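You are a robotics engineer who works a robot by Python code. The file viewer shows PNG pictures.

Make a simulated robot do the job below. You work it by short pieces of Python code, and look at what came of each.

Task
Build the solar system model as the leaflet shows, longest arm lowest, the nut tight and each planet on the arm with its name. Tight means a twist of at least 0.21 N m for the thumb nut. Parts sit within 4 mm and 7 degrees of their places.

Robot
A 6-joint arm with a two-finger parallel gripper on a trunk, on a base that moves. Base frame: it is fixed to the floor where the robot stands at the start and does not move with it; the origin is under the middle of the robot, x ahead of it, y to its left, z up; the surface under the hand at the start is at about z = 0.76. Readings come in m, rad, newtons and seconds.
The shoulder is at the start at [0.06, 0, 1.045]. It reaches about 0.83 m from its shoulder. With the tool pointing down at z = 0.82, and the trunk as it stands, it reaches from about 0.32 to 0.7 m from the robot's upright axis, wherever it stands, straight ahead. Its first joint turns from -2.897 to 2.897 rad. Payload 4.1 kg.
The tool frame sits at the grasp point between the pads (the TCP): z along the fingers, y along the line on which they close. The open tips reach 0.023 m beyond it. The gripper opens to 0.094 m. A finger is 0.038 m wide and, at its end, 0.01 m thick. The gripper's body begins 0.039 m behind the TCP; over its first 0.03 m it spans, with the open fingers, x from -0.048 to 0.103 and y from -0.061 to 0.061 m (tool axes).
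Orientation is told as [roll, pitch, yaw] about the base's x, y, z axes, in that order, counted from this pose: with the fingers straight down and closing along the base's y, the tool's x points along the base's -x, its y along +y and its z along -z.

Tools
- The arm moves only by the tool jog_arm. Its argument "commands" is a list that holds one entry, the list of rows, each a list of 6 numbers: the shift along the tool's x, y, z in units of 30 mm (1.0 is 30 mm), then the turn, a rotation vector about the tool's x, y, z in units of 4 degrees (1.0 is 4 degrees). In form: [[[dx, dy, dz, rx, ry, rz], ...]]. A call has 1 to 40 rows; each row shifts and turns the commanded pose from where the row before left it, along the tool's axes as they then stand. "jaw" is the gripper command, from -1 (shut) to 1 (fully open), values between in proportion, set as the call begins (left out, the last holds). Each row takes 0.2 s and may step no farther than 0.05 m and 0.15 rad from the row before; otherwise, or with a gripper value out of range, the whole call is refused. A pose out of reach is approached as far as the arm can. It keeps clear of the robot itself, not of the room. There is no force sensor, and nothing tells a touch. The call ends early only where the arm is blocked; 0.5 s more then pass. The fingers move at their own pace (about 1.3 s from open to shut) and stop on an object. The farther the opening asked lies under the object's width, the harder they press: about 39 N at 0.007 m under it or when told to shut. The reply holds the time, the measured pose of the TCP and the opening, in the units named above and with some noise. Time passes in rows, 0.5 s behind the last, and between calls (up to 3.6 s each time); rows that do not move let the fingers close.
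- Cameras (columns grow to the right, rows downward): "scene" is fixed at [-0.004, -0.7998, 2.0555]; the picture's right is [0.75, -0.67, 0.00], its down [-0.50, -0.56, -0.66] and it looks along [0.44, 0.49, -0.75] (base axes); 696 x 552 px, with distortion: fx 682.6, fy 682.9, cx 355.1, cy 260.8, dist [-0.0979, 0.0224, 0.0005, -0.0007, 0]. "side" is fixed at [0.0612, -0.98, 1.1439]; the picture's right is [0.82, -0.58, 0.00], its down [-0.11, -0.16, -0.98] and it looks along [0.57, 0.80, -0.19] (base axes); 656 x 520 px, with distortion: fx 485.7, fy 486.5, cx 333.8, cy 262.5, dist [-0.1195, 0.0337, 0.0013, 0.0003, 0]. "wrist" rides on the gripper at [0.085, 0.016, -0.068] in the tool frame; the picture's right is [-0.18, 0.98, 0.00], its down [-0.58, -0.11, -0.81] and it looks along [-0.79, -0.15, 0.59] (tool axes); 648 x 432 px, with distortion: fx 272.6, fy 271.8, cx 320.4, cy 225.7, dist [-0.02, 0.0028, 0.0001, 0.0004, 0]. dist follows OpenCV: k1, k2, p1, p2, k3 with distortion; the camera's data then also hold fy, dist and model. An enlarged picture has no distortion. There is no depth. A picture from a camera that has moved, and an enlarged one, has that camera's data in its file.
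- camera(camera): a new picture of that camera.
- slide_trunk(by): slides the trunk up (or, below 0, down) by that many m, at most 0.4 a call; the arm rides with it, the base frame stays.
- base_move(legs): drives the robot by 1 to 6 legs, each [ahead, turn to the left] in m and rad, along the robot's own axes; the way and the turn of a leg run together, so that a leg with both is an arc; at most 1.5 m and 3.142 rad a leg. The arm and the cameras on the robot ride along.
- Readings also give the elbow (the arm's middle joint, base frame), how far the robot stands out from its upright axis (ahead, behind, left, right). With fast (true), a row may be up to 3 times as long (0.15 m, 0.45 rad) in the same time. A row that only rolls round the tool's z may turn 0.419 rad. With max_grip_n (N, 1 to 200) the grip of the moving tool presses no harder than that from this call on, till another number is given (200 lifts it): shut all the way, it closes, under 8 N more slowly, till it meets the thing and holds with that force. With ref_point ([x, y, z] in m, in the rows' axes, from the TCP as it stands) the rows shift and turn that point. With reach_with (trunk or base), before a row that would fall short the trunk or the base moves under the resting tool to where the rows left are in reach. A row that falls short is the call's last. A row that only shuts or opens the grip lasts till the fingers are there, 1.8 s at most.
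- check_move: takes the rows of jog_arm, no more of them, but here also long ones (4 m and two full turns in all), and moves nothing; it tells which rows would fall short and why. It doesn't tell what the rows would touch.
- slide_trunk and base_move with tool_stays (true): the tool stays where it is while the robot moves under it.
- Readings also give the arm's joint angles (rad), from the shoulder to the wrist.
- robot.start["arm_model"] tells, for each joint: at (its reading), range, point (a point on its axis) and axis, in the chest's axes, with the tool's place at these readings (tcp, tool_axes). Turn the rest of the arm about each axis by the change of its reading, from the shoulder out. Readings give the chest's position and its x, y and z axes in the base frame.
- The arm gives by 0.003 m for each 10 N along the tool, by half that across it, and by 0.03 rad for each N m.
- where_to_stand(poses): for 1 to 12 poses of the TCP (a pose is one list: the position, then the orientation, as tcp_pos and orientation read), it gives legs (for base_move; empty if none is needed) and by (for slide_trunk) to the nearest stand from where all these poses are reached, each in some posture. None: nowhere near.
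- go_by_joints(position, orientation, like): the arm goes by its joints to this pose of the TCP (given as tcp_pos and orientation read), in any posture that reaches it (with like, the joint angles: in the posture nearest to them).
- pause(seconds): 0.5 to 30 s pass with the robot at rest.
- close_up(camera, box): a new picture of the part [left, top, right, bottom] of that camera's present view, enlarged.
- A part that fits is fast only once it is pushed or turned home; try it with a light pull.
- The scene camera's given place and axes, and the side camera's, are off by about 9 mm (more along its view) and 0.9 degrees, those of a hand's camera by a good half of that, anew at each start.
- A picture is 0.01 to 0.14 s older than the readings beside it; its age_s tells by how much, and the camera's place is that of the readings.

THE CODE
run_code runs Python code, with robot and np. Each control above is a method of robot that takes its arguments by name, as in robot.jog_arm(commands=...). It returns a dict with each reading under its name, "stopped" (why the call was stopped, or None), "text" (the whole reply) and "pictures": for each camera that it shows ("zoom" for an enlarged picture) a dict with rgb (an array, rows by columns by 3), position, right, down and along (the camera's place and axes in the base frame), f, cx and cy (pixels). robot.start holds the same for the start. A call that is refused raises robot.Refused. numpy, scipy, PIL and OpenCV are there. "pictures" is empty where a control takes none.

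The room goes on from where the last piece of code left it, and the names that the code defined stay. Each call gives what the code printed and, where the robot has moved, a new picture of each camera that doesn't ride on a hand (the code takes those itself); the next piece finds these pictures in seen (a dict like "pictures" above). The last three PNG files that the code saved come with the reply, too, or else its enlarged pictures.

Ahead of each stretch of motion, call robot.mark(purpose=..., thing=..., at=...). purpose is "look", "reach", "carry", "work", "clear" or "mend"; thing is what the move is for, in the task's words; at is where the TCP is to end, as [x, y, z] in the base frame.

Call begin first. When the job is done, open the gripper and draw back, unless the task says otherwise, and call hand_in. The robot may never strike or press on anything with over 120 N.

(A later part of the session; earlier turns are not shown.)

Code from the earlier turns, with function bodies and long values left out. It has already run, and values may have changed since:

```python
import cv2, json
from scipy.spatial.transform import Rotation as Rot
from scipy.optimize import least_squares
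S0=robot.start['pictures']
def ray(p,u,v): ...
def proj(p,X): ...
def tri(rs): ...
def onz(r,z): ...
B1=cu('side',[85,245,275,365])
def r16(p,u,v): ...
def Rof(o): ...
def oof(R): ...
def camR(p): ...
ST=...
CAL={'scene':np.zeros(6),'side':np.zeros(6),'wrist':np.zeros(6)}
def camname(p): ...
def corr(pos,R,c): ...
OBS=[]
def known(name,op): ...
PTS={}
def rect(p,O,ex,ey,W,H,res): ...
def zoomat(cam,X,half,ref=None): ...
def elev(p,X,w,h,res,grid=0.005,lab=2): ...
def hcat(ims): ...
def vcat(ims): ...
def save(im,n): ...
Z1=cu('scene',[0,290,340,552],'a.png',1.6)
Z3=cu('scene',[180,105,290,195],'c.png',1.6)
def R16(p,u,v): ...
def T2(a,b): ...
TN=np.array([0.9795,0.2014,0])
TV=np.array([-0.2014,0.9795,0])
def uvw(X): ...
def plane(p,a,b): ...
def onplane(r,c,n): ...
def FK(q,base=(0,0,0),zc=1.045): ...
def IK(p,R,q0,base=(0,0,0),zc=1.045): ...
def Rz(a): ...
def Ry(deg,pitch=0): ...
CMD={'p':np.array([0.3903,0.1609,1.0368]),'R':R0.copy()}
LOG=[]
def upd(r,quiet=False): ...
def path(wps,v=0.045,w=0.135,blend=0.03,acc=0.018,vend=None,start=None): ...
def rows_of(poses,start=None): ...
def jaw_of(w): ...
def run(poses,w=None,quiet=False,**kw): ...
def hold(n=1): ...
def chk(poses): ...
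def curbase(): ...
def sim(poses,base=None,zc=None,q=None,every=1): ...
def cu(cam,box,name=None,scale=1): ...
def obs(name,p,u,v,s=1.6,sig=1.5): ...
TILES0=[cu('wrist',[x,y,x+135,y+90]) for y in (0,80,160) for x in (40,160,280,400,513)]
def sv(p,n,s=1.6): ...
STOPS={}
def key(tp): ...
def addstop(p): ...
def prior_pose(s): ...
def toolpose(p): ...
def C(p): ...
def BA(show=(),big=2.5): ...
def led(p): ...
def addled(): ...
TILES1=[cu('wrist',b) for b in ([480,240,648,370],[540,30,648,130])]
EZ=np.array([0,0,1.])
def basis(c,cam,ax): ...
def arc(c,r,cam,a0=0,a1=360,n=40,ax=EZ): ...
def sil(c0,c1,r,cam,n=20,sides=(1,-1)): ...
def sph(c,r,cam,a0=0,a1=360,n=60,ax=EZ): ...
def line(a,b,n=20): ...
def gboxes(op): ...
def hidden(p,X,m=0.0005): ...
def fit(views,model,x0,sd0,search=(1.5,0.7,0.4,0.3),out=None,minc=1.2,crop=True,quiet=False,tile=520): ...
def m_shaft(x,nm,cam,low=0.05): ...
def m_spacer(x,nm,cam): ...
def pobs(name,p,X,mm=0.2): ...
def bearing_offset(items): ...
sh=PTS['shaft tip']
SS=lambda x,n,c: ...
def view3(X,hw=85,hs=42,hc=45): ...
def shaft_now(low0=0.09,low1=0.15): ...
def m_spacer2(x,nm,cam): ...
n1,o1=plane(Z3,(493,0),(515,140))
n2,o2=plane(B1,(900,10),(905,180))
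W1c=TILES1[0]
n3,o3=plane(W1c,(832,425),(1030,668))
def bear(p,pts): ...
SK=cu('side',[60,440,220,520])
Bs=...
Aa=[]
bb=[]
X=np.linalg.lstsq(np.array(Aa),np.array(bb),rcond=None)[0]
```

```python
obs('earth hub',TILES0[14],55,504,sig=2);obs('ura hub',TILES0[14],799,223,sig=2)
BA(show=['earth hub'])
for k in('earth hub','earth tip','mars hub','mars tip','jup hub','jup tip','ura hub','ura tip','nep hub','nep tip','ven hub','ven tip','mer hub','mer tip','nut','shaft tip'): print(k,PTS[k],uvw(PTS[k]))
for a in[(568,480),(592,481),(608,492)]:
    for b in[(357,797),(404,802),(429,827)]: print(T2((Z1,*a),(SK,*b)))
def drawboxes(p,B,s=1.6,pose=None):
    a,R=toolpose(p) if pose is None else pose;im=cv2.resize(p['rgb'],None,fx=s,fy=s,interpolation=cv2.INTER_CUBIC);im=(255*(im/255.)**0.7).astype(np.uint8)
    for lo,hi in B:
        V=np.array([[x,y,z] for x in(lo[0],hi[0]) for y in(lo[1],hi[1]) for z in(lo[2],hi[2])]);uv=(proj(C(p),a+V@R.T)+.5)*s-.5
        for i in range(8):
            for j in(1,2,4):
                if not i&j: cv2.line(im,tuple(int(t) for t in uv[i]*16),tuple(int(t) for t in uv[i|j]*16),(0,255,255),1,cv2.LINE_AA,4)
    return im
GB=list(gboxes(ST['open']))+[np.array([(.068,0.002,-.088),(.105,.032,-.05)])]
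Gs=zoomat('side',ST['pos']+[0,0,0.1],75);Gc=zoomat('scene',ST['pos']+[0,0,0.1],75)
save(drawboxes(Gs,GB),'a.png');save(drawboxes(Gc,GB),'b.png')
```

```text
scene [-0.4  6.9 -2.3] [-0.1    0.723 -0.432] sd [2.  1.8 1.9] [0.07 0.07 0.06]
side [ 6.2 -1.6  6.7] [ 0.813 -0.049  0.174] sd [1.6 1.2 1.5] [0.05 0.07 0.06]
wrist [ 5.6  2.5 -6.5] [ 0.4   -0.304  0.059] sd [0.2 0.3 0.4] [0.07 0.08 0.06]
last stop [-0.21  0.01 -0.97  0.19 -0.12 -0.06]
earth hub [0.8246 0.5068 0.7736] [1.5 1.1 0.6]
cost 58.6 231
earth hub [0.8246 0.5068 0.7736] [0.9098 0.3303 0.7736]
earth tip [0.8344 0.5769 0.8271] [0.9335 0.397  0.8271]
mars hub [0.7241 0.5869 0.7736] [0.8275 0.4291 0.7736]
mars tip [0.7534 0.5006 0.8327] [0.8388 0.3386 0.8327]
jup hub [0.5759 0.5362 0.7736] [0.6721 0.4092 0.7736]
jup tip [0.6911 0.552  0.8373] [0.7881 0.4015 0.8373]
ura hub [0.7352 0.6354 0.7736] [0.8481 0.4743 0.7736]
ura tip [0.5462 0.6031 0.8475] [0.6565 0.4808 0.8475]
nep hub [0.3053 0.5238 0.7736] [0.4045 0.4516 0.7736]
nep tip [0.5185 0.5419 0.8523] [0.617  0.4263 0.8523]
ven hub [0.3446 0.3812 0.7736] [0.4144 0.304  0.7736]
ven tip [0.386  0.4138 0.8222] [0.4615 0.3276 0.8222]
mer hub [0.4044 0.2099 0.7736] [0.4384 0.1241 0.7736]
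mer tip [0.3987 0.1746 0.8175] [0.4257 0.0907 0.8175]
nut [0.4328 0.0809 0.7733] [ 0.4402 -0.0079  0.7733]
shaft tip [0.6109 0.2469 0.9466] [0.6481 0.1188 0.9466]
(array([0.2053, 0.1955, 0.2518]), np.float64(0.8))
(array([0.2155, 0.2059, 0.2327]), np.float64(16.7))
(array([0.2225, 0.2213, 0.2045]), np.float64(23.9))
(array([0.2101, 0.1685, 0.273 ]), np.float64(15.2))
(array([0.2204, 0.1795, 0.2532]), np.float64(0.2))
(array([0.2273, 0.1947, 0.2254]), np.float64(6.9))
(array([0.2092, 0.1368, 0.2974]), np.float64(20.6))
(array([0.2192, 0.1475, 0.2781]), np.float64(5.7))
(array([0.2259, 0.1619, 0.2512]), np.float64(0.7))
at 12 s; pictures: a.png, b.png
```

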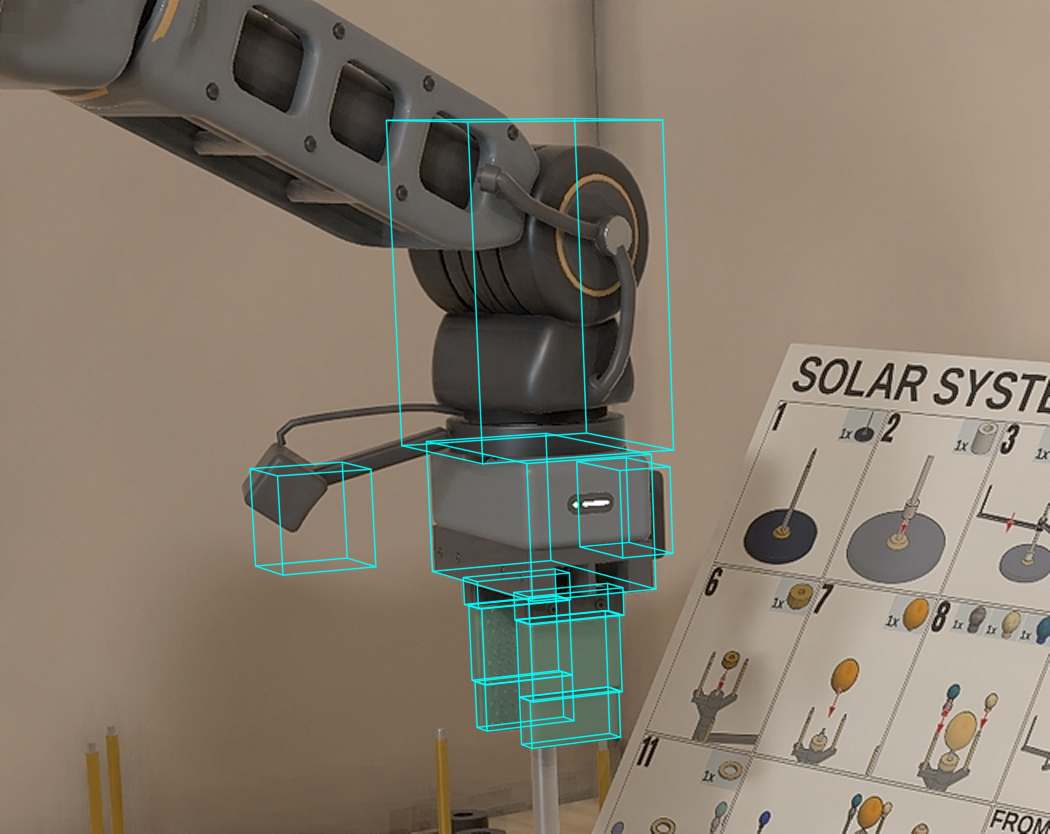

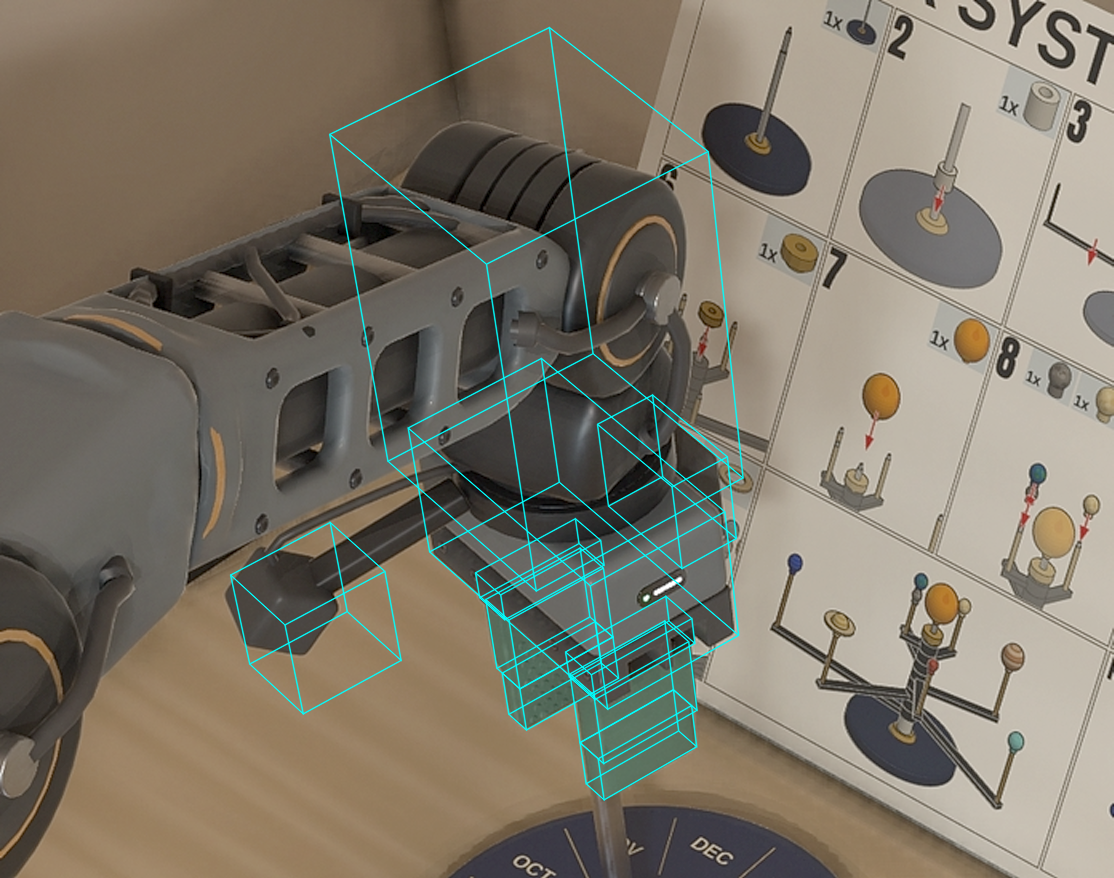

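```python
TA=np.arctan2(TN[1],TN[0]);TAd=np.degrees(TA)
def W3(u,v,z=0): return TN*u+TV*v+EZ*z
def drive_sim(b,legs,n=12):
    x,y,h=b;out=[(x,y,h)]
    for s,t in legs:
        for i in range(n):
            ds,dt=s/n,t/n;c=ds*np.sinc(dt/2/np.pi);x+=c*np.cos(h+dt/2);y+=c*np.sin(h+dt/2);h+=dt;out.append((x,y,h))
    return np.array(out)
FOOT=np.array([(0.255-0.05+0.05*np.cos(a),0.268-0.05+0.05*np.sin(a)) for a in np.linspace(0,np.pi/2,5)]);FOOT=np.vstack([FOOT,FOOT[::-1]*[-1,1],FOOT*[-1,-1],FOOT[::-1]*[1,-1]])
FOOTD=np.vstack([FOOT[i]+np.linspace(0,1,12)[:,None]*(FOOT[(i+1)%20]-FOOT[i]) for i in range(20)])
OBST={'left leg':(0.368,0.405,0.457,0.496),'mid leg':(0.368,0.98,-0.306,-0.268),'wall':(-2,2,0.515,1),'right leg':(0.368,0.98,-1.11,-1.03)}
def clear_of(tr):
    out={}
    for x,y,h in tr:
        P=FOOTD@np.array([[np.cos(h),np.sin(h)],[-np.sin(h),np.cos(h)]])+[x,y];u=P@TN[:2];v=P@TV[:2]
        for k,(u0,u1,v0,v1) in OBST.items():
            dd=np.hypot(np.maximum(0,np.maximum(u0-u,u-u1)),np.maximum(0,np.maximum(v0-v,v-v1))).min();out[k]=min(out.get(k,9),round(dd,3))
    return out
def two_arcs(b,goal,t1):
    t2=goal[2]-b[2]-t1
    s=least_squares(lambda s:drive_sim(b,[(s[0],t1),(s[1],t2)])[-1,:2]-goal[:2],[0.1,0.1]).x
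    return [[float(s[0]),float(t1)],[float(s[1]),float(t2)]]
F1=np.r_[W3(0.25,0.10)[:2],TA]
for t1 in(0.75,0.85,0.95):
    legs=two_arcs((0,0,0),F1,t1);print(np.round(legs,3).tolist(),clear_of(drive_sim((0,0,0),legs)))
def trunk(by):
    z0=ST['r']['chest position'][2];r=robot.slide_trunk(by=by);CMD['p']=CMD['p']+EZ*(r['chest position'][2]-z0);upd(r);return r
robot.mark(purpose='clear',thing='spacer',at=[0.611,0.246,0.98])
trunk(0.065)
addled()
sv(zoomat('side',sh,60),'a.png')
```

```text
[[-0.291, 0.75], [0.557, -0.547]] {'left leg': np.float64(0.079), 'mid leg': np.float64(0.1), 'wall': np.float64(0.131), 'right leg': np.float64(0.754)}
[[-0.156, 0.85], [0.427, -0.647]] {'left leg': np.float64(0.073), 'mid leg': np.float64(0.1), 'wall': np.float64(0.124), 'right leg': np.float64(0.754)}
[[-0.019, 0.95], [0.294, -0.747]] {'left leg': np.float64(0.066), 'mid leg': np.float64(0.1), 'wall': np.float64(0.114), 'right leg': np.float64(0.754)}
t 13.0 tcp [0.6123 0.246  0.9786] ori [ 0.17 -0.06  0.  ] open 0.0337 | off mm [0.9 0.3 0.3] mrad [ 3. -1.  0.] | q [-0.419, 0.983, 0.0, 0.984, 0.003, 1.171, 0.417] chest [-0.0009, 0.0003, 1.1096] base [-0.0015, 0.0037, 0.001] stopped None
scene lamp off mm [-0.3  -0.38]
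side lamp off mm [-0.07  0.08]
at 13 s; pictures: scene, side, a.png
```

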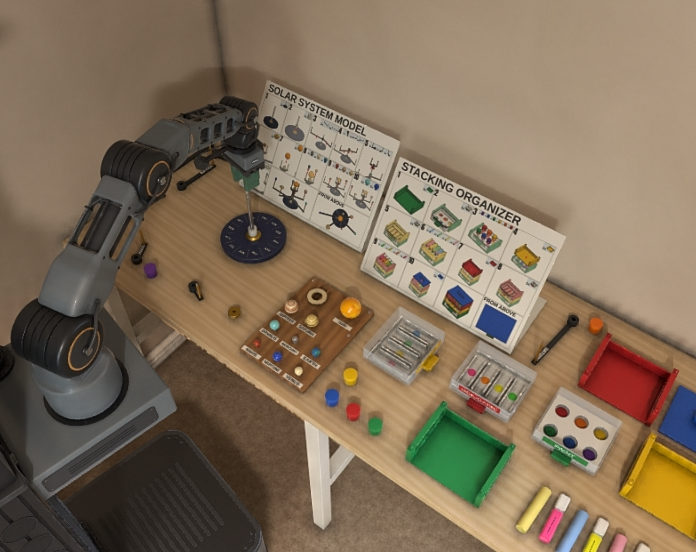

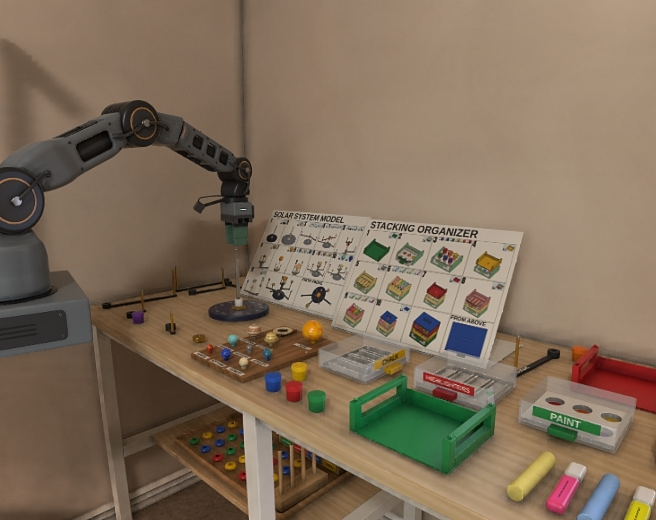

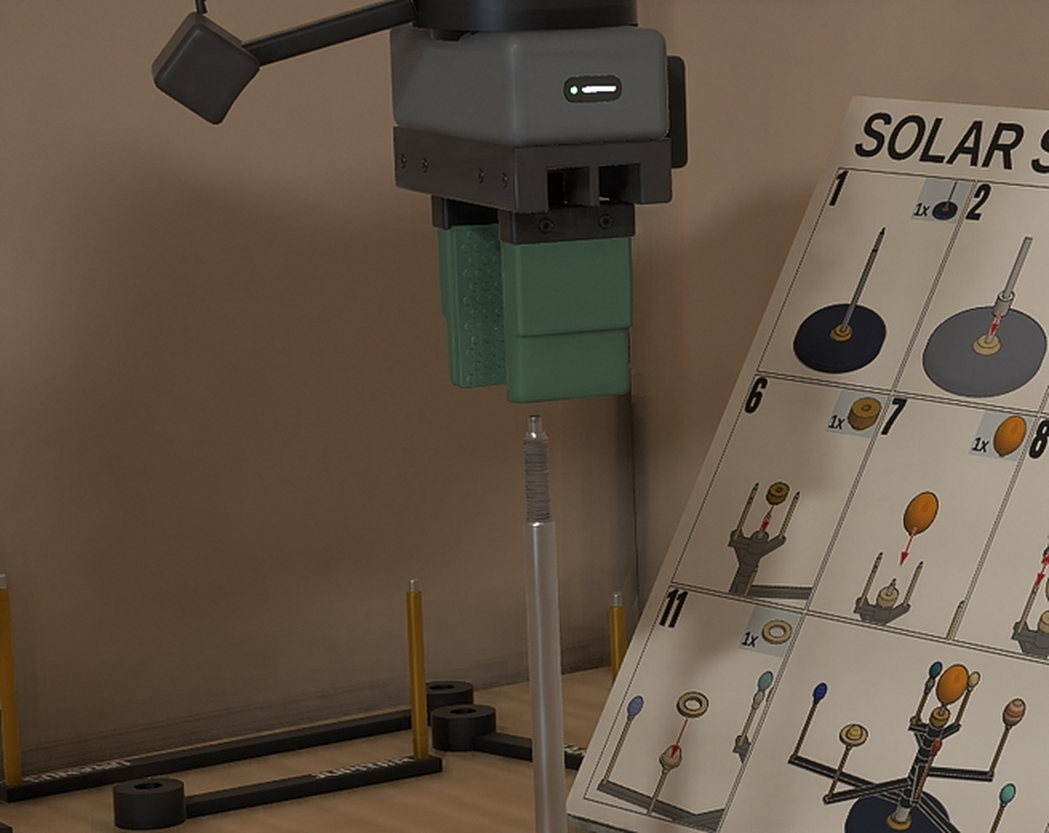

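```python
def resync(use_ba=True):
    "take the best estimate of the real pose as the commanded one"
    s=STOPS.get(key(ST['pos']))
    if s is not None:
        a,R=prior_pose(s);CMD['p']=a+s['d'][:3];CMD['R']=Rot.from_rotvec(s['d'][3:]).as_matrix()@R
    else: CMD['p']=ST['pos'].copy();CMD['R']=ST['R'].copy()
def drive(legs,**kw):
    r=robot.base_move(legs=[[float(a),float(b)] for a,b in legs],**kw)
    CMD['p']=np.array(r['tcp_pos']);CMD['R']=Rof(r['orientation']);upd(r)
    b=r['robot x, y, heading'];print('stand u,v',uvw(np.array([b[0],b[1],0]))[:2],'heading to table',round(np.degrees(b[2]-TA),1),'chest',curbase());return r
CMD['R']=Rof([0.003,-0.001,0]);CMD['p']=ST['pos'].copy()
robot.mark(purpose='reach',thing='Neptune arm',at=[0.425,0.534,0.783])
ps=path([([0.58,0.246,1.0],Ry(0)),([0.27,0.22,1.0],Ry(-7))]);chk(ps);sim(ps)
run(ps,w=0.030)
legs=[[0,0.964],[0.2758,-0.761]];print(clear_of(drive_sim((0,0,0),legs)))
r=drive(legs);print(r['text'])
addled()
```

```text
10 rows: every row is in reach
IK worst err 0.0 qmin [-0.81  0.09  0.    1.07  0.    0.68  0.43] qmax [-0.43  0.92  0.    2.37  0.    1.15  0.93] last [-0.81  0.09  0.    2.37  0.    0.68  0.93]
t 15.4 tcp [0.2698 0.2224 1.0015] ori [-0.29 -0.29 -7.1 ] open 0.0299 | off mm [-0.2  2.4  1.5] mrad [-5.6 -4.3 -1.8] | q [-0.813, 0.093, 0.0, 2.367, -0.009, 0.682, 0.942] chest [-0.001, 0.0002, 1.1096] base [-0.0015, 0.0037, 0.001] stopped None
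{'left leg': np.float64(0.064), 'mid leg': np.float64(0.1), 'wall': np.float64(0.112), 'right leg': np.float64(0.754)}
t 20.3 tcp [0.4481 0.417  1.0003] ori [-0.17 -0.06  4.41] open 0.0299 | off mm [0. 0. 0.] mrad [0. 0. 0.] | q [-0.813, 0.096, 0.0, 2.365, -0.007, 0.682, 0.941] chest [0.2255, 0.1463, 1.1102] base [0.233, 0.1492, 0.194] stopped None
stand u,v [0.2583 0.0992] heading to table -0.5 chest ((0.2255, 0.1463, np.float64(0.20053329665000763)), 1.1102)
time: 20.3
tcp_pos: [0.4481, 0.417, 1.0003]
orientation: [-0.003, -0.001, 0.077]
opening: 0.0299
joint angles: [-0.813, 0.096, 0.0, 2.365, -0.007, 0.682, 0.941]
elbow: [0.3203, 0.2151, 1.4143]
trunk travel left (down, up): [-0.54, 0.05]
robot x, y, heading: [0.233, 0.1492, 0.194]
stands out: [0.327, 0.258, 0.28, 0.268]
chest position: [0.2255, 0.1463, 1.1102]
chest axes: [[0.98, 0.1992, 0.0002], [-0.1992, 0.98, -0.0002], [-0.0003, 0.0002, 1.0]]
scene lamp off mm [-1.43 -0.89]
side lamp off mm [-1.07 -0.86]
at 20 s; pictures: scene, side, 156_zoom.png, 157_zoom.png
```

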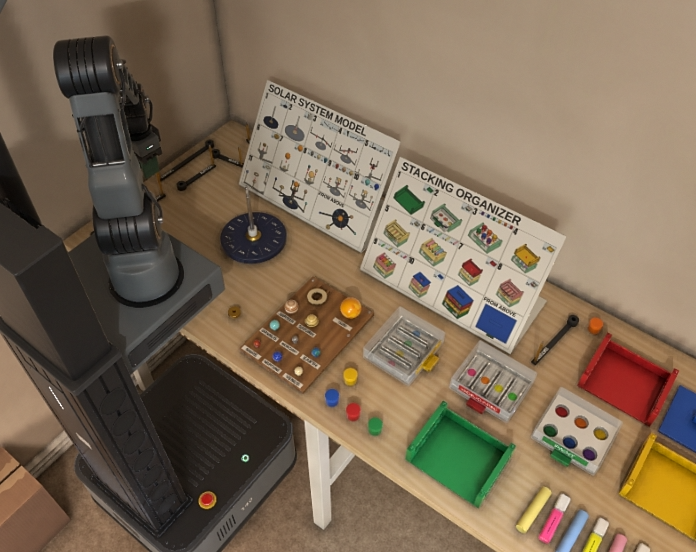

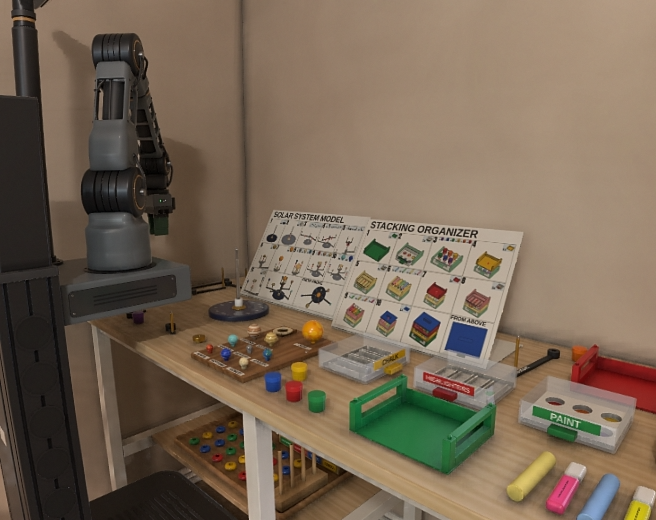

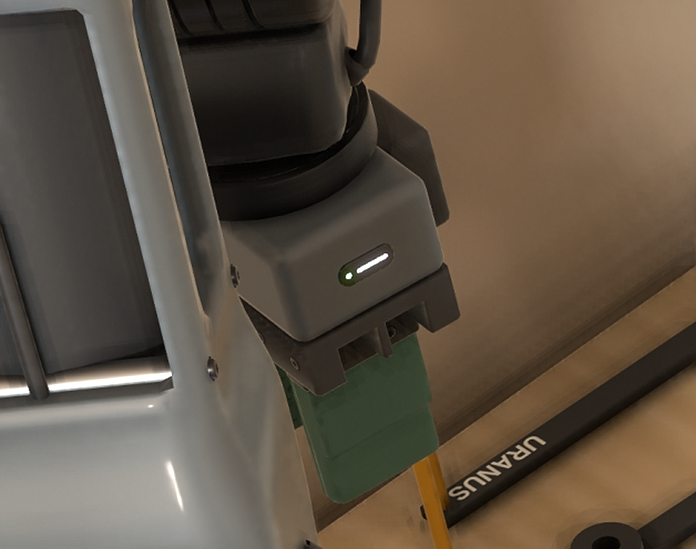

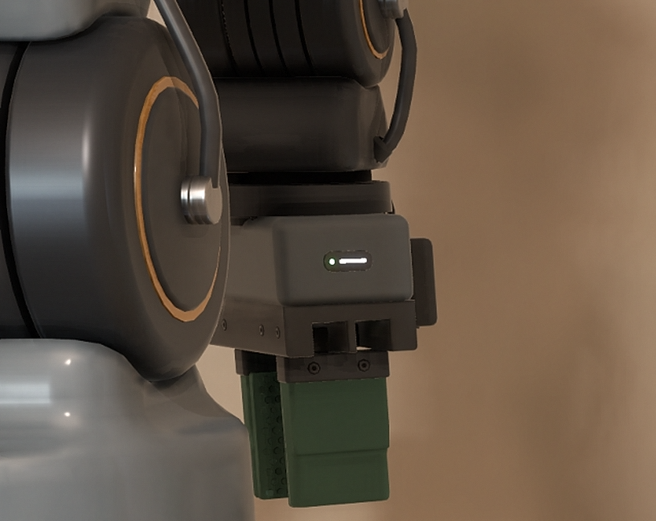

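```python
ARM={}
for n,k in dict(Neptune='nep',Uranus='ura',Jupiter='jup',Mars='mars',Earth='earth',Venus='ven',Mercury='mer').items():
    h,t=PTS[k+' hub'],PTS[k+' tip'];d_=(t-h)[:2]
    ARM[n]=dict(hub=h.copy(),yaw=np.arctan2(d_[1],d_[0]),L=np.linalg.norm(d_),H=t[2]-0.7596+0.0005)
    print(n,h,round(np.degrees(ARM[n]['yaw']),1),round(ARM[n]['L'],4),round(ARM[n]['H'],4))
GOAL=dict(Neptune=192.0,Uranus=342.2,Saturn=235.1,Jupiter=31.7,Mars=298.0,Earth=139.7,Venus=75.4,Mercury=201.0)
GOAL={k:(v-90+TAd+180)%360-180 for k,v in GOAL.items()};print(GOAL)
for uv in[(0,447),(68,517),(40,548),(0,480)]: print('box',[uvw(onz(ray(C(S0['scene']),*uv),z)).round(2) for z in(0,0.2,0.35)])
def dirv(a): return np.array([np.cos(a),np.sin(a),0])
def settle(ps,n=1): return ps+[ps[-1]]*n
A=ARM['Neptune'];g=A['hub']+0.12*dirv(A['yaw']);g[2]=0.7833;Rg=Ry(np.degrees(A['yaw']))
ps=path([(g+[0,0,0.09],Rg),(g+[0,0,0.03],Rg)],acc=0.012);chk(ps);sim(ps)
run(settle(ps))
Wn=cu('wrist',[140,0,500,260],'a.png',1.6)
```

```text
Neptune [0.3053 0.5238 0.7736] 4.9 0.214 0.0932
Uranus [0.7352 0.6354 0.7736] -170.3 0.1918 0.0884
Jupiter [0.5759 0.5362 0.7736] 7.8 0.1163 0.0782
Mars [0.7241 0.5869 0.7736] -71.2 0.0912 0.0736
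Earth [0.8246 0.5068 0.7736] 82.0 0.0708 0.068
Venus [0.3446 0.3812 0.7736] 38.2 0.0527 0.0631
Mercury [0.4044 0.2099 0.7736] -99.1 0.0357 0.0584
{'Neptune': np.float64(113.61894395876811), 'Uranus': np.float64(-96.18105604123184), 'Saturn': np.float64(156.71894395876814), 'Jupiter': np.float64(-46.68105604123184), 'Mars': np.float64(-140.3810560412319), 'Earth': np.float64(61.31894395876813), 'Venus': np.float64(-2.9810560412318523), 'Mercury': np.float64(122.61894395876811)}
box [array([-0.07,  0.7 ,  0.  ]), array([-0.08,  0.55,  0.2 ]), array([-0.09,  0.44,  0.35])]
box [array([-0.08,  0.33,  0.  ]), array([-0.09,  0.22,  0.2 ]), array([-0.09,  0.14,  0.35])]
box [array([-0.19,  0.33,  0.  ]), array([-0.19,  0.22,  0.2 ]), array([-0.19,  0.14,  0.35])]
box [array([-0.14,  0.6 ,  0.  ]), array([-0.14,  0.47,  0.2 ]), array([-0.14,  0.36,  0.35])]
9 rows: every row is in reach
IK worst err 0.0 qmin [-1.01  0.13  0.    1.97 -0.    0.34  0.95] qmax [-0.82  0.83  0.    2.35  0.    0.66  1.13] last [-1.01  0.83  0.    1.97  0.    0.34  1.13]
t 22.4 tcp [0.4256 0.533  0.8139] ori [ 0.06 -0.06  4.93] open 0.0299 | off mm [ 0.7 -0.9  0.6] mrad [ 1.1 -0.9  1.3] | q [-1.016, 0.817, 0.0, 1.983, -0.003, 0.339, 1.133] chest [0.2256, 0.1463, 1.1102] base [0.2329, 0.1492, 0.194] stopped None
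at 22 s; pictures: scene, side, a.png
```

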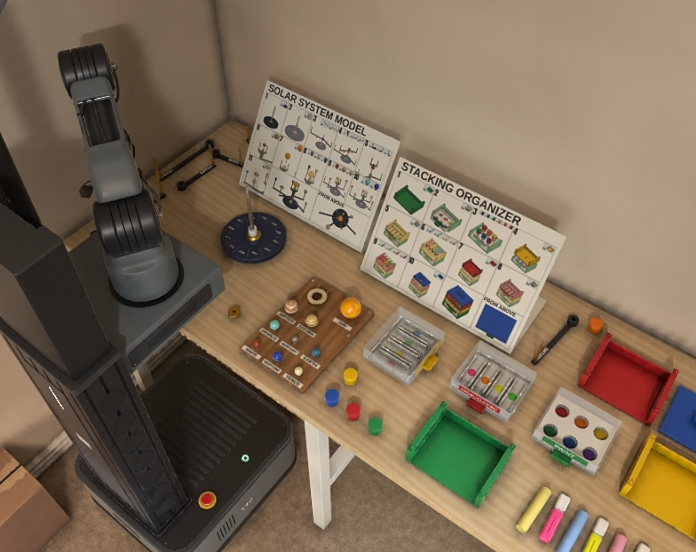

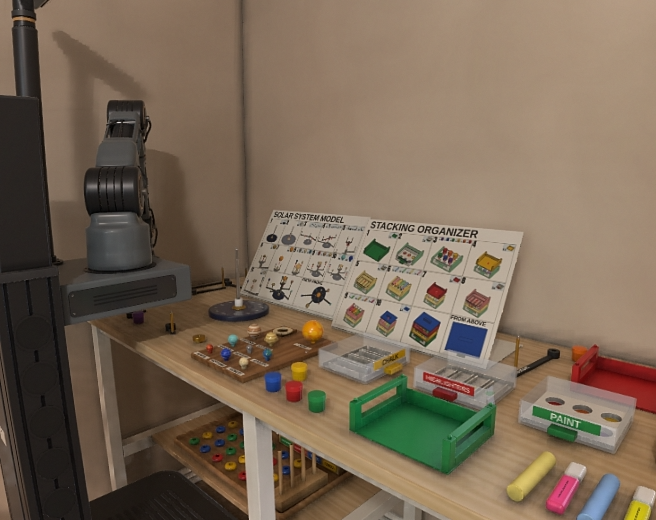

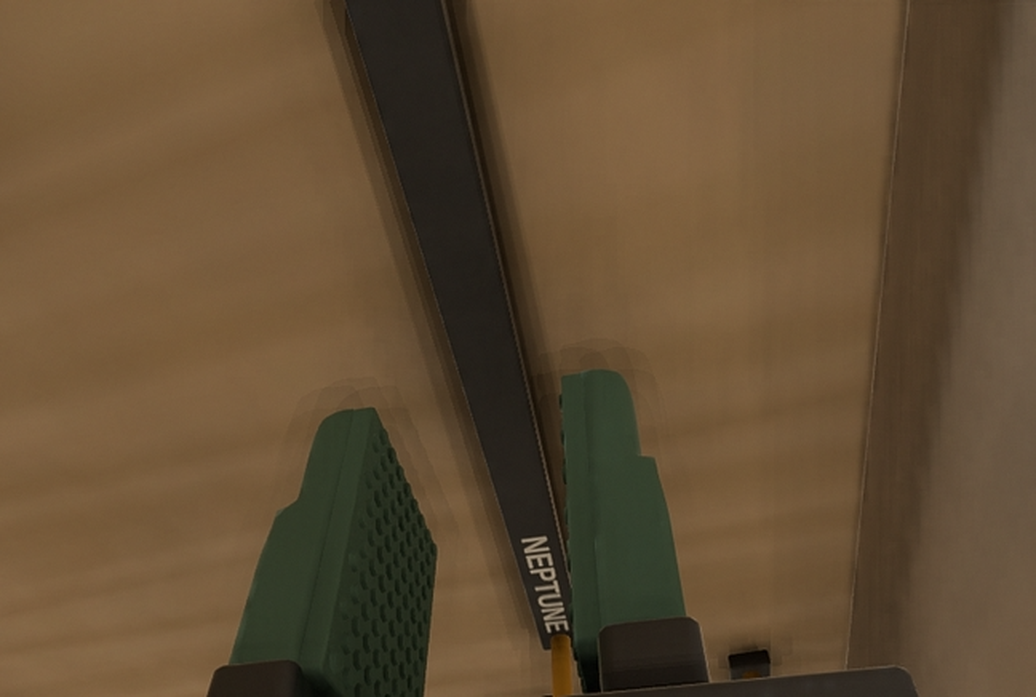

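```python
ZT=0.7596
def m_bar(x,nm,cam,s0=0.02,s1=0.2):
    "x: hub x,y, bottom z, yaw, half width, thickness"
    e=dirv(x[3]);f=np.cross(EZ,e);h=np.array(x[:3]);cur=[]
    for s in(1,-1):
        near=s*((cam-h)@f)>x[4]
        cur+=line(h+e*s0+f*s*x[4]+EZ*x[5],h+e*s1+f*s*x[4]+EZ*x[5],50)
    return cur
x=fit([Wn],lambda x,n,c:m_bar(x,n,c,0.06,0.2),[*A['hub'][:2],ZT,A['yaw'],0.007,0.005],[.002,.002,.0001,.01,.001,.0001],search=(2,1,0.6,0.3),out='a.png',minc=0.8)
a,R=toolpose(Wn);print('bar at grasp in tool',R.T@(x[:3]+0.12*dirv(x[3])-a),np.degrees(x[3]))
Bx=cu('scene',[0,400,170,552],'b.png',1.6)
ims=[]
for k in('jup hub','mars hub'):
    X=PTS[k].copy();X[2]=0.77;ims.append(elev(zoomat('side',X,40),X,0.07,0.04,0.0001))
save(hcat(ims),'c.png')
```

```text
fit [305.29 523.73 759.6   87.7    6.62   5.  ] sd [1.99 0.19 0.1  0.6  0.02 0.1 ] | wrist 86/86 med 0.02mm
bar at grasp in tool [0.0006 0.0005 0.0546] 5.024664091784665
at 22 s; pictures: a.png, b.png, c.png
```

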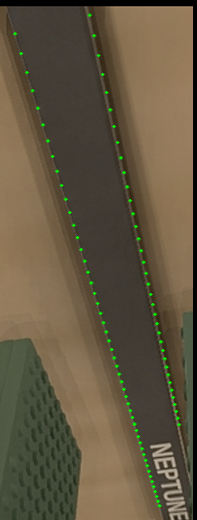

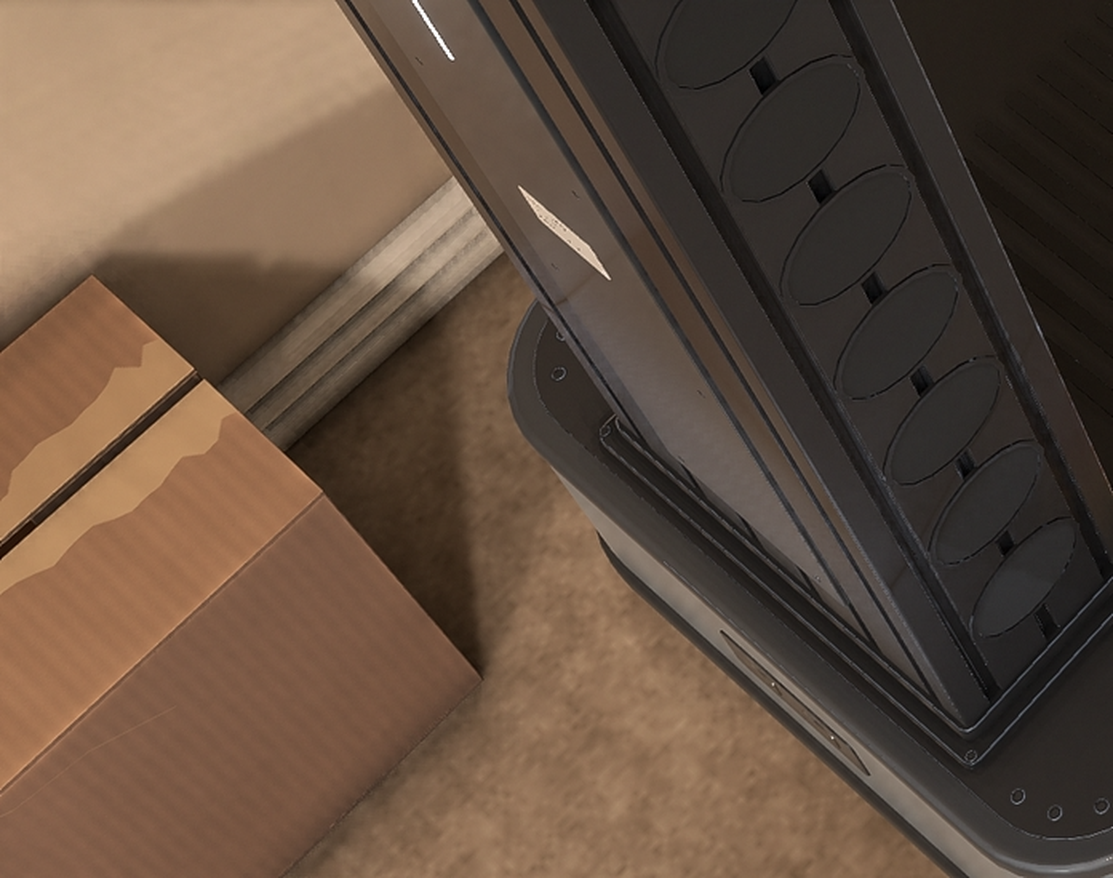

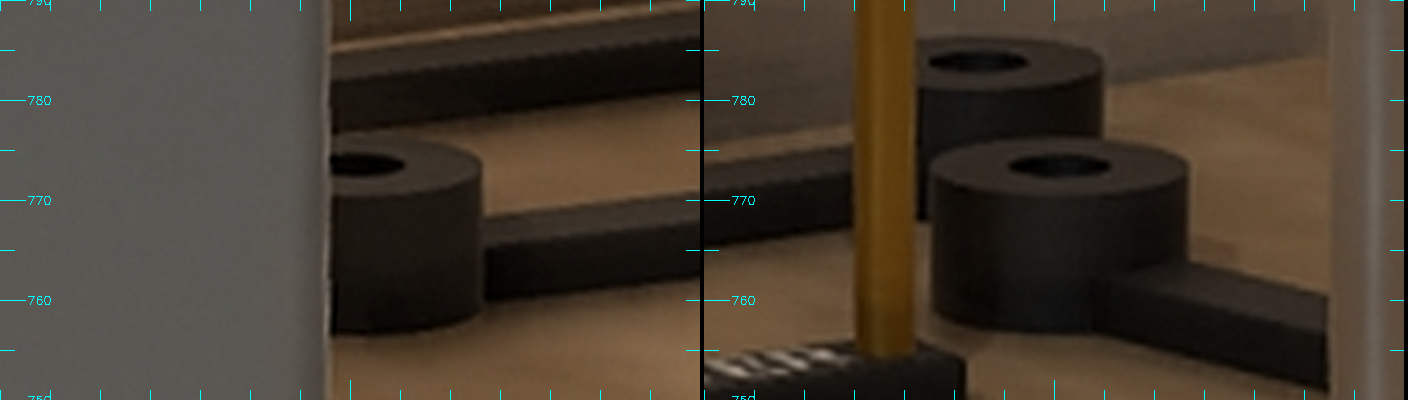

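```python
def sd_box(P,c,R,h):
    q=np.abs((P-c)@R)-h;return np.linalg.norm(np.maximum(q,0),axis=1)+np.minimum(q.max(1),0)
def sd_cyl(P,c,r,z0,z1):
    q=np.stack([np.linalg.norm(P[:,:2]-c[:2],axis=1)-r,np.abs(P[:,2]-(z0+z1)/2)-(z1-z0)/2],1);return np.linalg.norm(np.maximum(q,0),axis=1)+np.minimum(q.max(1),0)
RT=Rz(TA)
def sd_wedge(P,u0,v0,v1):
    q=P@RT;d_=np.stack([-(q[:,0]-u0)*0.864+(q[:,2]-0.77)*0.5035,v0-q[:,1],q[:,1]-v1,q[:,2]-1.03],1);return np.linalg.norm(np.maximum(d_,0),axis=1)+np.minimum(d_.max(1),0)
def sd_arm(P,A):
    h=A['hub'];z=h[2]-0.014;e=dirv(A['yaw']);c=h+e*(A['L']+0.006)/2;c[2]=z+0.003
    return np.minimum.reduce([sd_cyl(P,h,0.013,z,h[2]),sd_box(P,c,Rz(A['yaw']),np.array([(A['L']+0.006)/2,0.007,0.003])),sd_cyl(P,h+e*A['L'],0.003,z,z+A['H'])])
BALL={}
def obstacles(base,zc,skip=()):
    O={'table':lambda P:sd_box(P,W3(0.659,-0.3,ZT-0.02),RT,np.array([0.321,0.811,0.02])),'wallL':lambda P:0.531-P@TV,'wallB':lambda P:0.993-P@TN,
       'leaflet':lambda P:sd_wedge(P,0.775,-0.13,0.287),'leaflet2':lambda P:sd_wedge(P,0.735,-0.575,-0.14),
       'shaft':lambda P:np.minimum(sd_cyl(P,sh,0.005,0.78,0.940),sd_cyl(P,sh,0.002,0.78,0.9467)),'disc':lambda P:sd_cyl(P,sh,0.086,0.76,0.777),
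       'purple':lambda P:sd_cyl(P,np.array([0.352,0.322,0]),0.014,0.76,0.79),
       'chest':lambda P:sd_box(P,np.r_[base[:2],0]+Rz(base[2])@[0.04,0.045,zc-0.206],Rz(base[2]),np.array([0.139,0.149,0.039])),
       'turret':lambda P:sd_cyl(P,np.r_[base[:2],0]+Rz(base[2])@[0.06,0,0],0.08,zc-0.17,zc+0.06)}
    for n,A in ARM.items(): O[n+' arm']=lambda P,A=A:sd_arm(P,A)
    for n,(c,r) in BALL.items(): O[n]=lambda P,c=c,r=r:np.linalg.norm(P-c,axis=1)-r
    return {k:f for k,f in O.items() if k not in skip}
def boxpts(lo,hi,d=0.004):
    g=[np.linspace(a,b,max(2,int((b-a)/d)+2)) for a,b in zip(lo,hi)];P=np.stack(np.meshgrid(*g,indexing='ij'),-1).reshape(-1,3)
    return P[((np.abs(P-lo)<1e-9)|(np.abs(P-hi)<1e-9)).any(1)]
def handpts(op):
    B=gboxes(op);t=np.linspace(0,2*np.pi,40)
    return {'fingers':np.vstack([boxpts(*b,0.003) for b in B[3:]]),
            'body':np.vstack([boxpts(*b) for b in B[:2]]+[np.stack([r*np.cos(t),r*np.sin(t),0*t+z],1) for r,z in((.036,-.093),(.036,-.11),(.044,-.12),(.044,-.145))]),
            'camera':np.vstack([boxpts(np.array([.076,.002,-.098]),np.array([.11,.034,-.06]))]+[np.array([.034,.006,-.097])+np.linspace(0,1,20)[:,None]*np.array([.05,.01,.018])+[0,dy,dz] for dy in(-.006,0,.006) for dz in(-.006,.006)])}
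def armpts(A,hub_t,sgn):
    "held arm in the tool frame; hub_t = hub's bottom centre, sgn = rod's direction along the tool's x"
    t=np.linspace(0,2*np.pi,24);L=A['L']
    P=[np.stack([.013*np.cos(t),.013*np.sin(t),0*t-z],1) for z in(0,.007,.014)]+[boxpts(np.array([0.013,-.007,-.006]),np.array([L+.006,.007,0]))]+[np.stack([L+.003*np.cos(t[::3]),.003*np.sin(t[::3]),0*t[::3]-z],1) for z in np.linspace(0,A['H'],20)]
    return np.vstack(P)*[sgn,1,1]+hub_t
def clearance(poses,op=None,held=None,skip=(),base=None,zc=None,q=None,thr=0.03,sub=3,start=None):
    b,z=curbase();base=b if base is None else base;zc=z if zc is None else zc;q=np.array(ST['r']['joint angles']) if q is None else q
    G=handpts(ST['open'] if op is None else op)
    if held is not None: G['held']=held
    O=obstacles(base,zc,skip);best={};pv=(CMD['p'],CMD['R']) if start is None else start;worst=0;Q=[]
    for i,(p1,R1) in enumerate(poses):
        for f in np.arange(1,sub+1)/sub:
            p=pv[0]+f*(p1-pv[0]);R=pv[1]@Rot.from_rotvec(f*Rot.from_matrix(pv[1].T@R1).as_rotvec()).as_matrix()
            W={k:(p+P@R.T,0) for k,P in G.items()}
            if f==1:
                q,e=IK(p,R,q,base,zc);worst=max(worst,e);Q.append(q);J=FK(q,base,zc)[2];el,wr=J[2],J[4]
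                ax=np.cross(wr-el,R[:,2]);ax/=np.linalg.norm(ax)
                W['wrist']=(wr+np.linspace(-.022,.022,5)[:,None]*ax,0.036);W['forearm']=(el+np.linspace(0,0.9,12)[:,None]*(wr-el),0.045)
            for k,(P,r) in W.items():
                for n,fn in O.items():
                    d_=fn(P).min()-r
                    if d_<best.get((k,n),(thr,0))[0]: best[(k,n)]=(d_,i)
        pv=(p1,R1)
    Q=np.array(Q);print('IK err %.4f'%worst,'qmin',Q.min(0).round(2),'qmax',Q.max(0).round(2))
    print('  near:',', '.join('%s-%s %.1f@%d'%(k,n,d_*1000,i) for (k,n),(d_,i) in sorted(best.items(),key=lambda t:t[1][0])));return q
for uv in[(482,680),(285,875)]: print('carton foot',uvw(onz(R16(Bx,*uv),0)))
OBST['carton']=(-0.6,-0.075,0.325,0.52)
g=CMD['p']+CMD['R']@[0,0.0005,0.0309]
ps=path([(g,Rg)],v=0.015,acc=0.008);clearance(ps)
run(ps)
robot.mark(purpose='carry',thing='Neptune arm',at=[0.563,0.357,0.825])
run(hold(1),w=0,max_grip_n=200)
Wn2=cu('wrist',[180,0,460,260],'a.png',1.6)
```

```text
carton foot [-0.0792  0.3191  0.    ]
carton foot [-0.2063  0.3187  0.    ]
IK err 0.0000 qmin [-1.01  0.85  0.    1.93  0.    0.29  1.13] qmax [-1.01  0.92  0.    1.96  0.    0.33  1.13]
  near: fingers-table -0.2@2, fingers-Neptune arm 7.4@2
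t 23.4 tcp [0.4242 0.5344 0.7829] ori [ 0.06 -0.06  4.93] open 0.0299 | off mm [-0.6 -0.   0.5] mrad [ 1.1 -0.9  1.3] | q [-1.016, 0.911, 0.0, 1.939, -0.003, 0.29, 1.134] chest [0.2257, 0.1461, 1.1103] base [0.2329, 0.1492, 0.194] stopped None
t 24.3 tcp [0.4241 0.5345 0.7829] ori [ 0.06 -0.06  4.93] open 0.0118 | off mm [-0.7  0.1  0.5] mrad [ 1.1 -0.9  1.3] | q [-1.016, 0.911, 0.0, 1.939, -0.003, 0.29, 1.133] chest [0.2257, 0.1462, 1.1102] base [0.2329, 0.1492, 0.194] stopped None
at 24 s; pictures: scene, side, a.png
```

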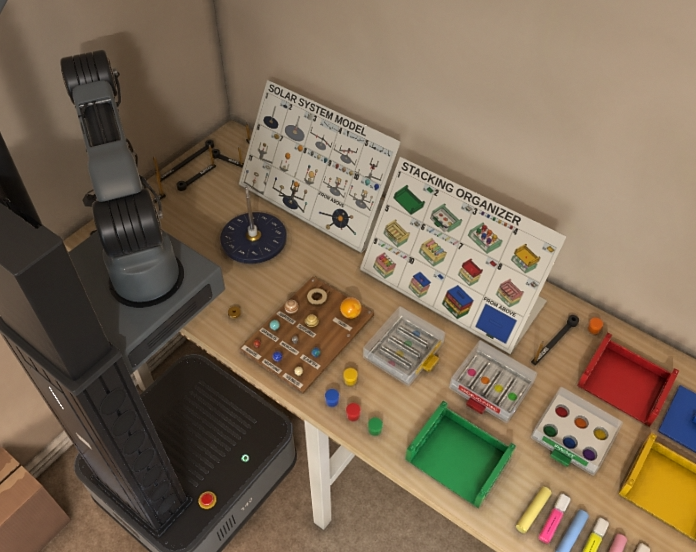

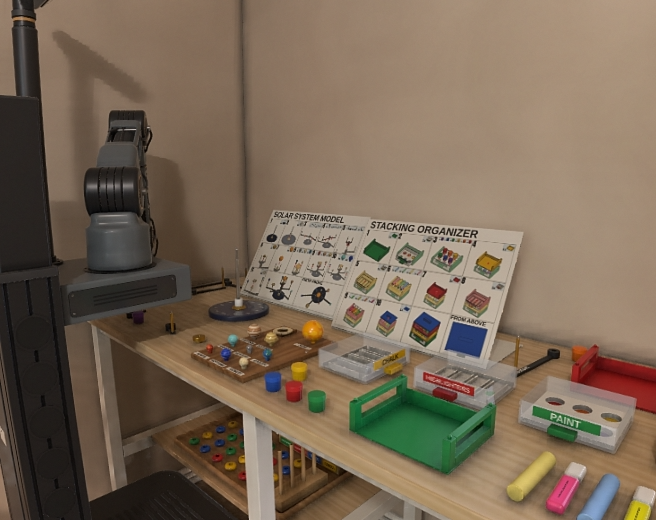

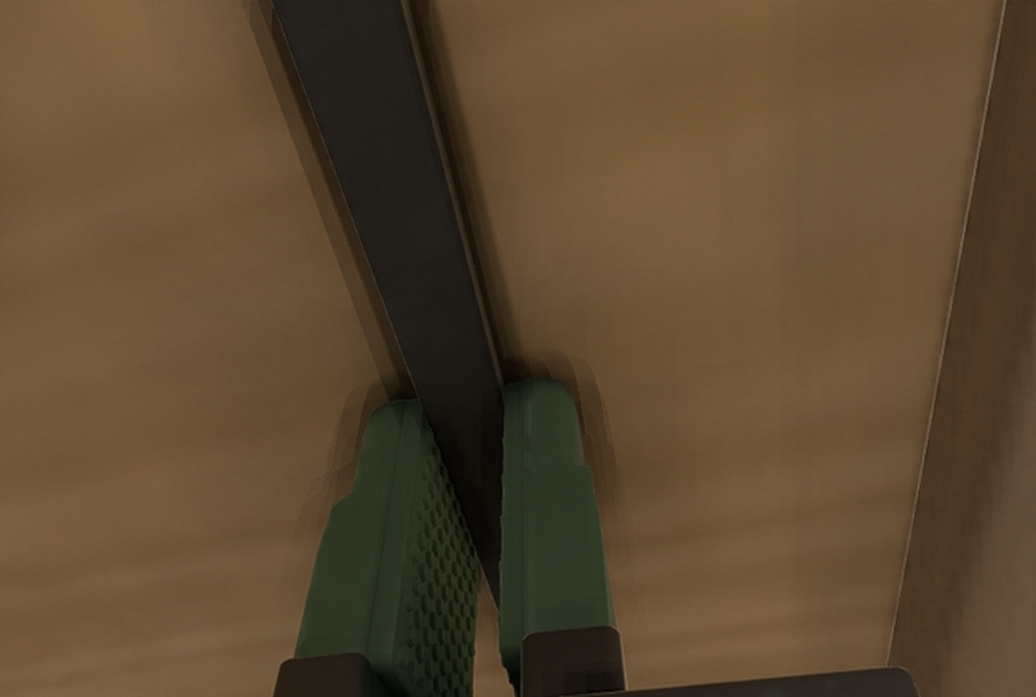

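```python
OBST['carton']=(-0.6,-0.075,0.315,0.52)
HELD=ARM.pop('Neptune');hub_t=np.array([0.1195,0,0.0233]);HP=armpts(HELD,hub_t,-1)
sh=PTS['shaft tip'].copy()
Rp=Ry(GOAL['Neptune']);ph=np.r_[sh[:2],0.956]-Rp@hub_t
p0=CMD['p']
ps=path([(p0+[0,0,0.095],Rg),(p0+(ph-p0)*[0.55,0.55,0]+[0,0,0.20],Ry(55)),(ph+[0,0,0.006],Rp),(ph,Rp)],acc=0.012,blend=0.03)
chk(ps);clearance(ps,held=HP);print(ph)
clearance(path([(ph-[0,0,0.154],Rp)],start=(ph,Rp)),held=HP,start=(ph,Rp));
```

```text
20 rows: every row is in reach
IK err 0.0000 qmin [-1.01  0.23  0.    1.95 -0.    0.31 -1.36] qmax [-0.42  0.88  0.    2.25  0.    0.66  1.13]
  near: held-table 3.3@0, fingers-table 3.6@0, held-shaft 14.4@19, held-chest 16.6@8
[0.563  0.3563 0.9793]
IK err 0.0000 qmin [-0.42  0.28  0.    2.2  -0.    0.22 -1.36] qmax [-0.42  0.71  0.    2.26 -0.    0.6  -1.36]
  near: camera-shaft 4.7@3, held-shaft 8.0@1, held-disc 25.0@5, fingers-disc 29.2@5
at 24 s; pictures: scene, side
```

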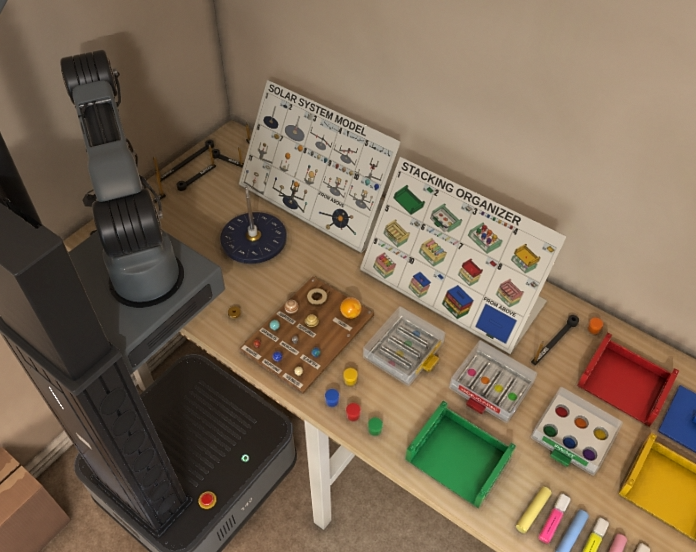

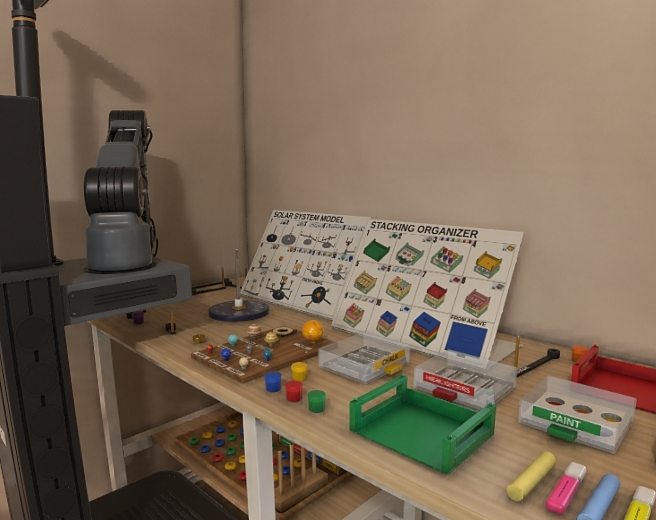

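```python
ps=path([(p0+[0.005,-0.003,0.10],Rg),(p0+(ph-p0)*[0.7,0.55,0]+[0.01,0,0.205],Ry(48)),(ph+[0,0,0.007],Rp),(ph,Rp)],acc=0.012,blend=0.03)
clearance(ps,held=HP)
run(settle(ps))
addled()
Vs=zoomat('side',sh,42);Vc=zoomat('scene',sh,42);sv(Vs,'a.png');sv(Vc,'b.png')
Vw=cu('wrist',[100,0,560,300],'c.png',1.6)
```

```text
IK err 0.0000 qmin [-1.01  0.23  0.    1.95 -0.    0.31 -1.36] qmax [-0.42  0.88  0.    2.25  0.    0.7   1.13]
  near: held-table 3.3@0, fingers-table 3.6@0, held-shaft 14.4@19
t 28.8 tcp [0.5618 0.3567 0.9797] ori [  0.11   0.11 113.73] open 0.0118 | off mm [-1.2  0.4  0.4] mrad [-2.6  1.   2. ] | q [-0.424, 0.239, 0.0, 2.258, -0.003, 0.646, -1.356] chest [0.2257, 0.1463, 1.1102] base [0.2329, 0.1492, 0.194] stopped None
scene no lamp
side no lamp
at 29 s; pictures: scene, side, a.png, b.png, c.png
```

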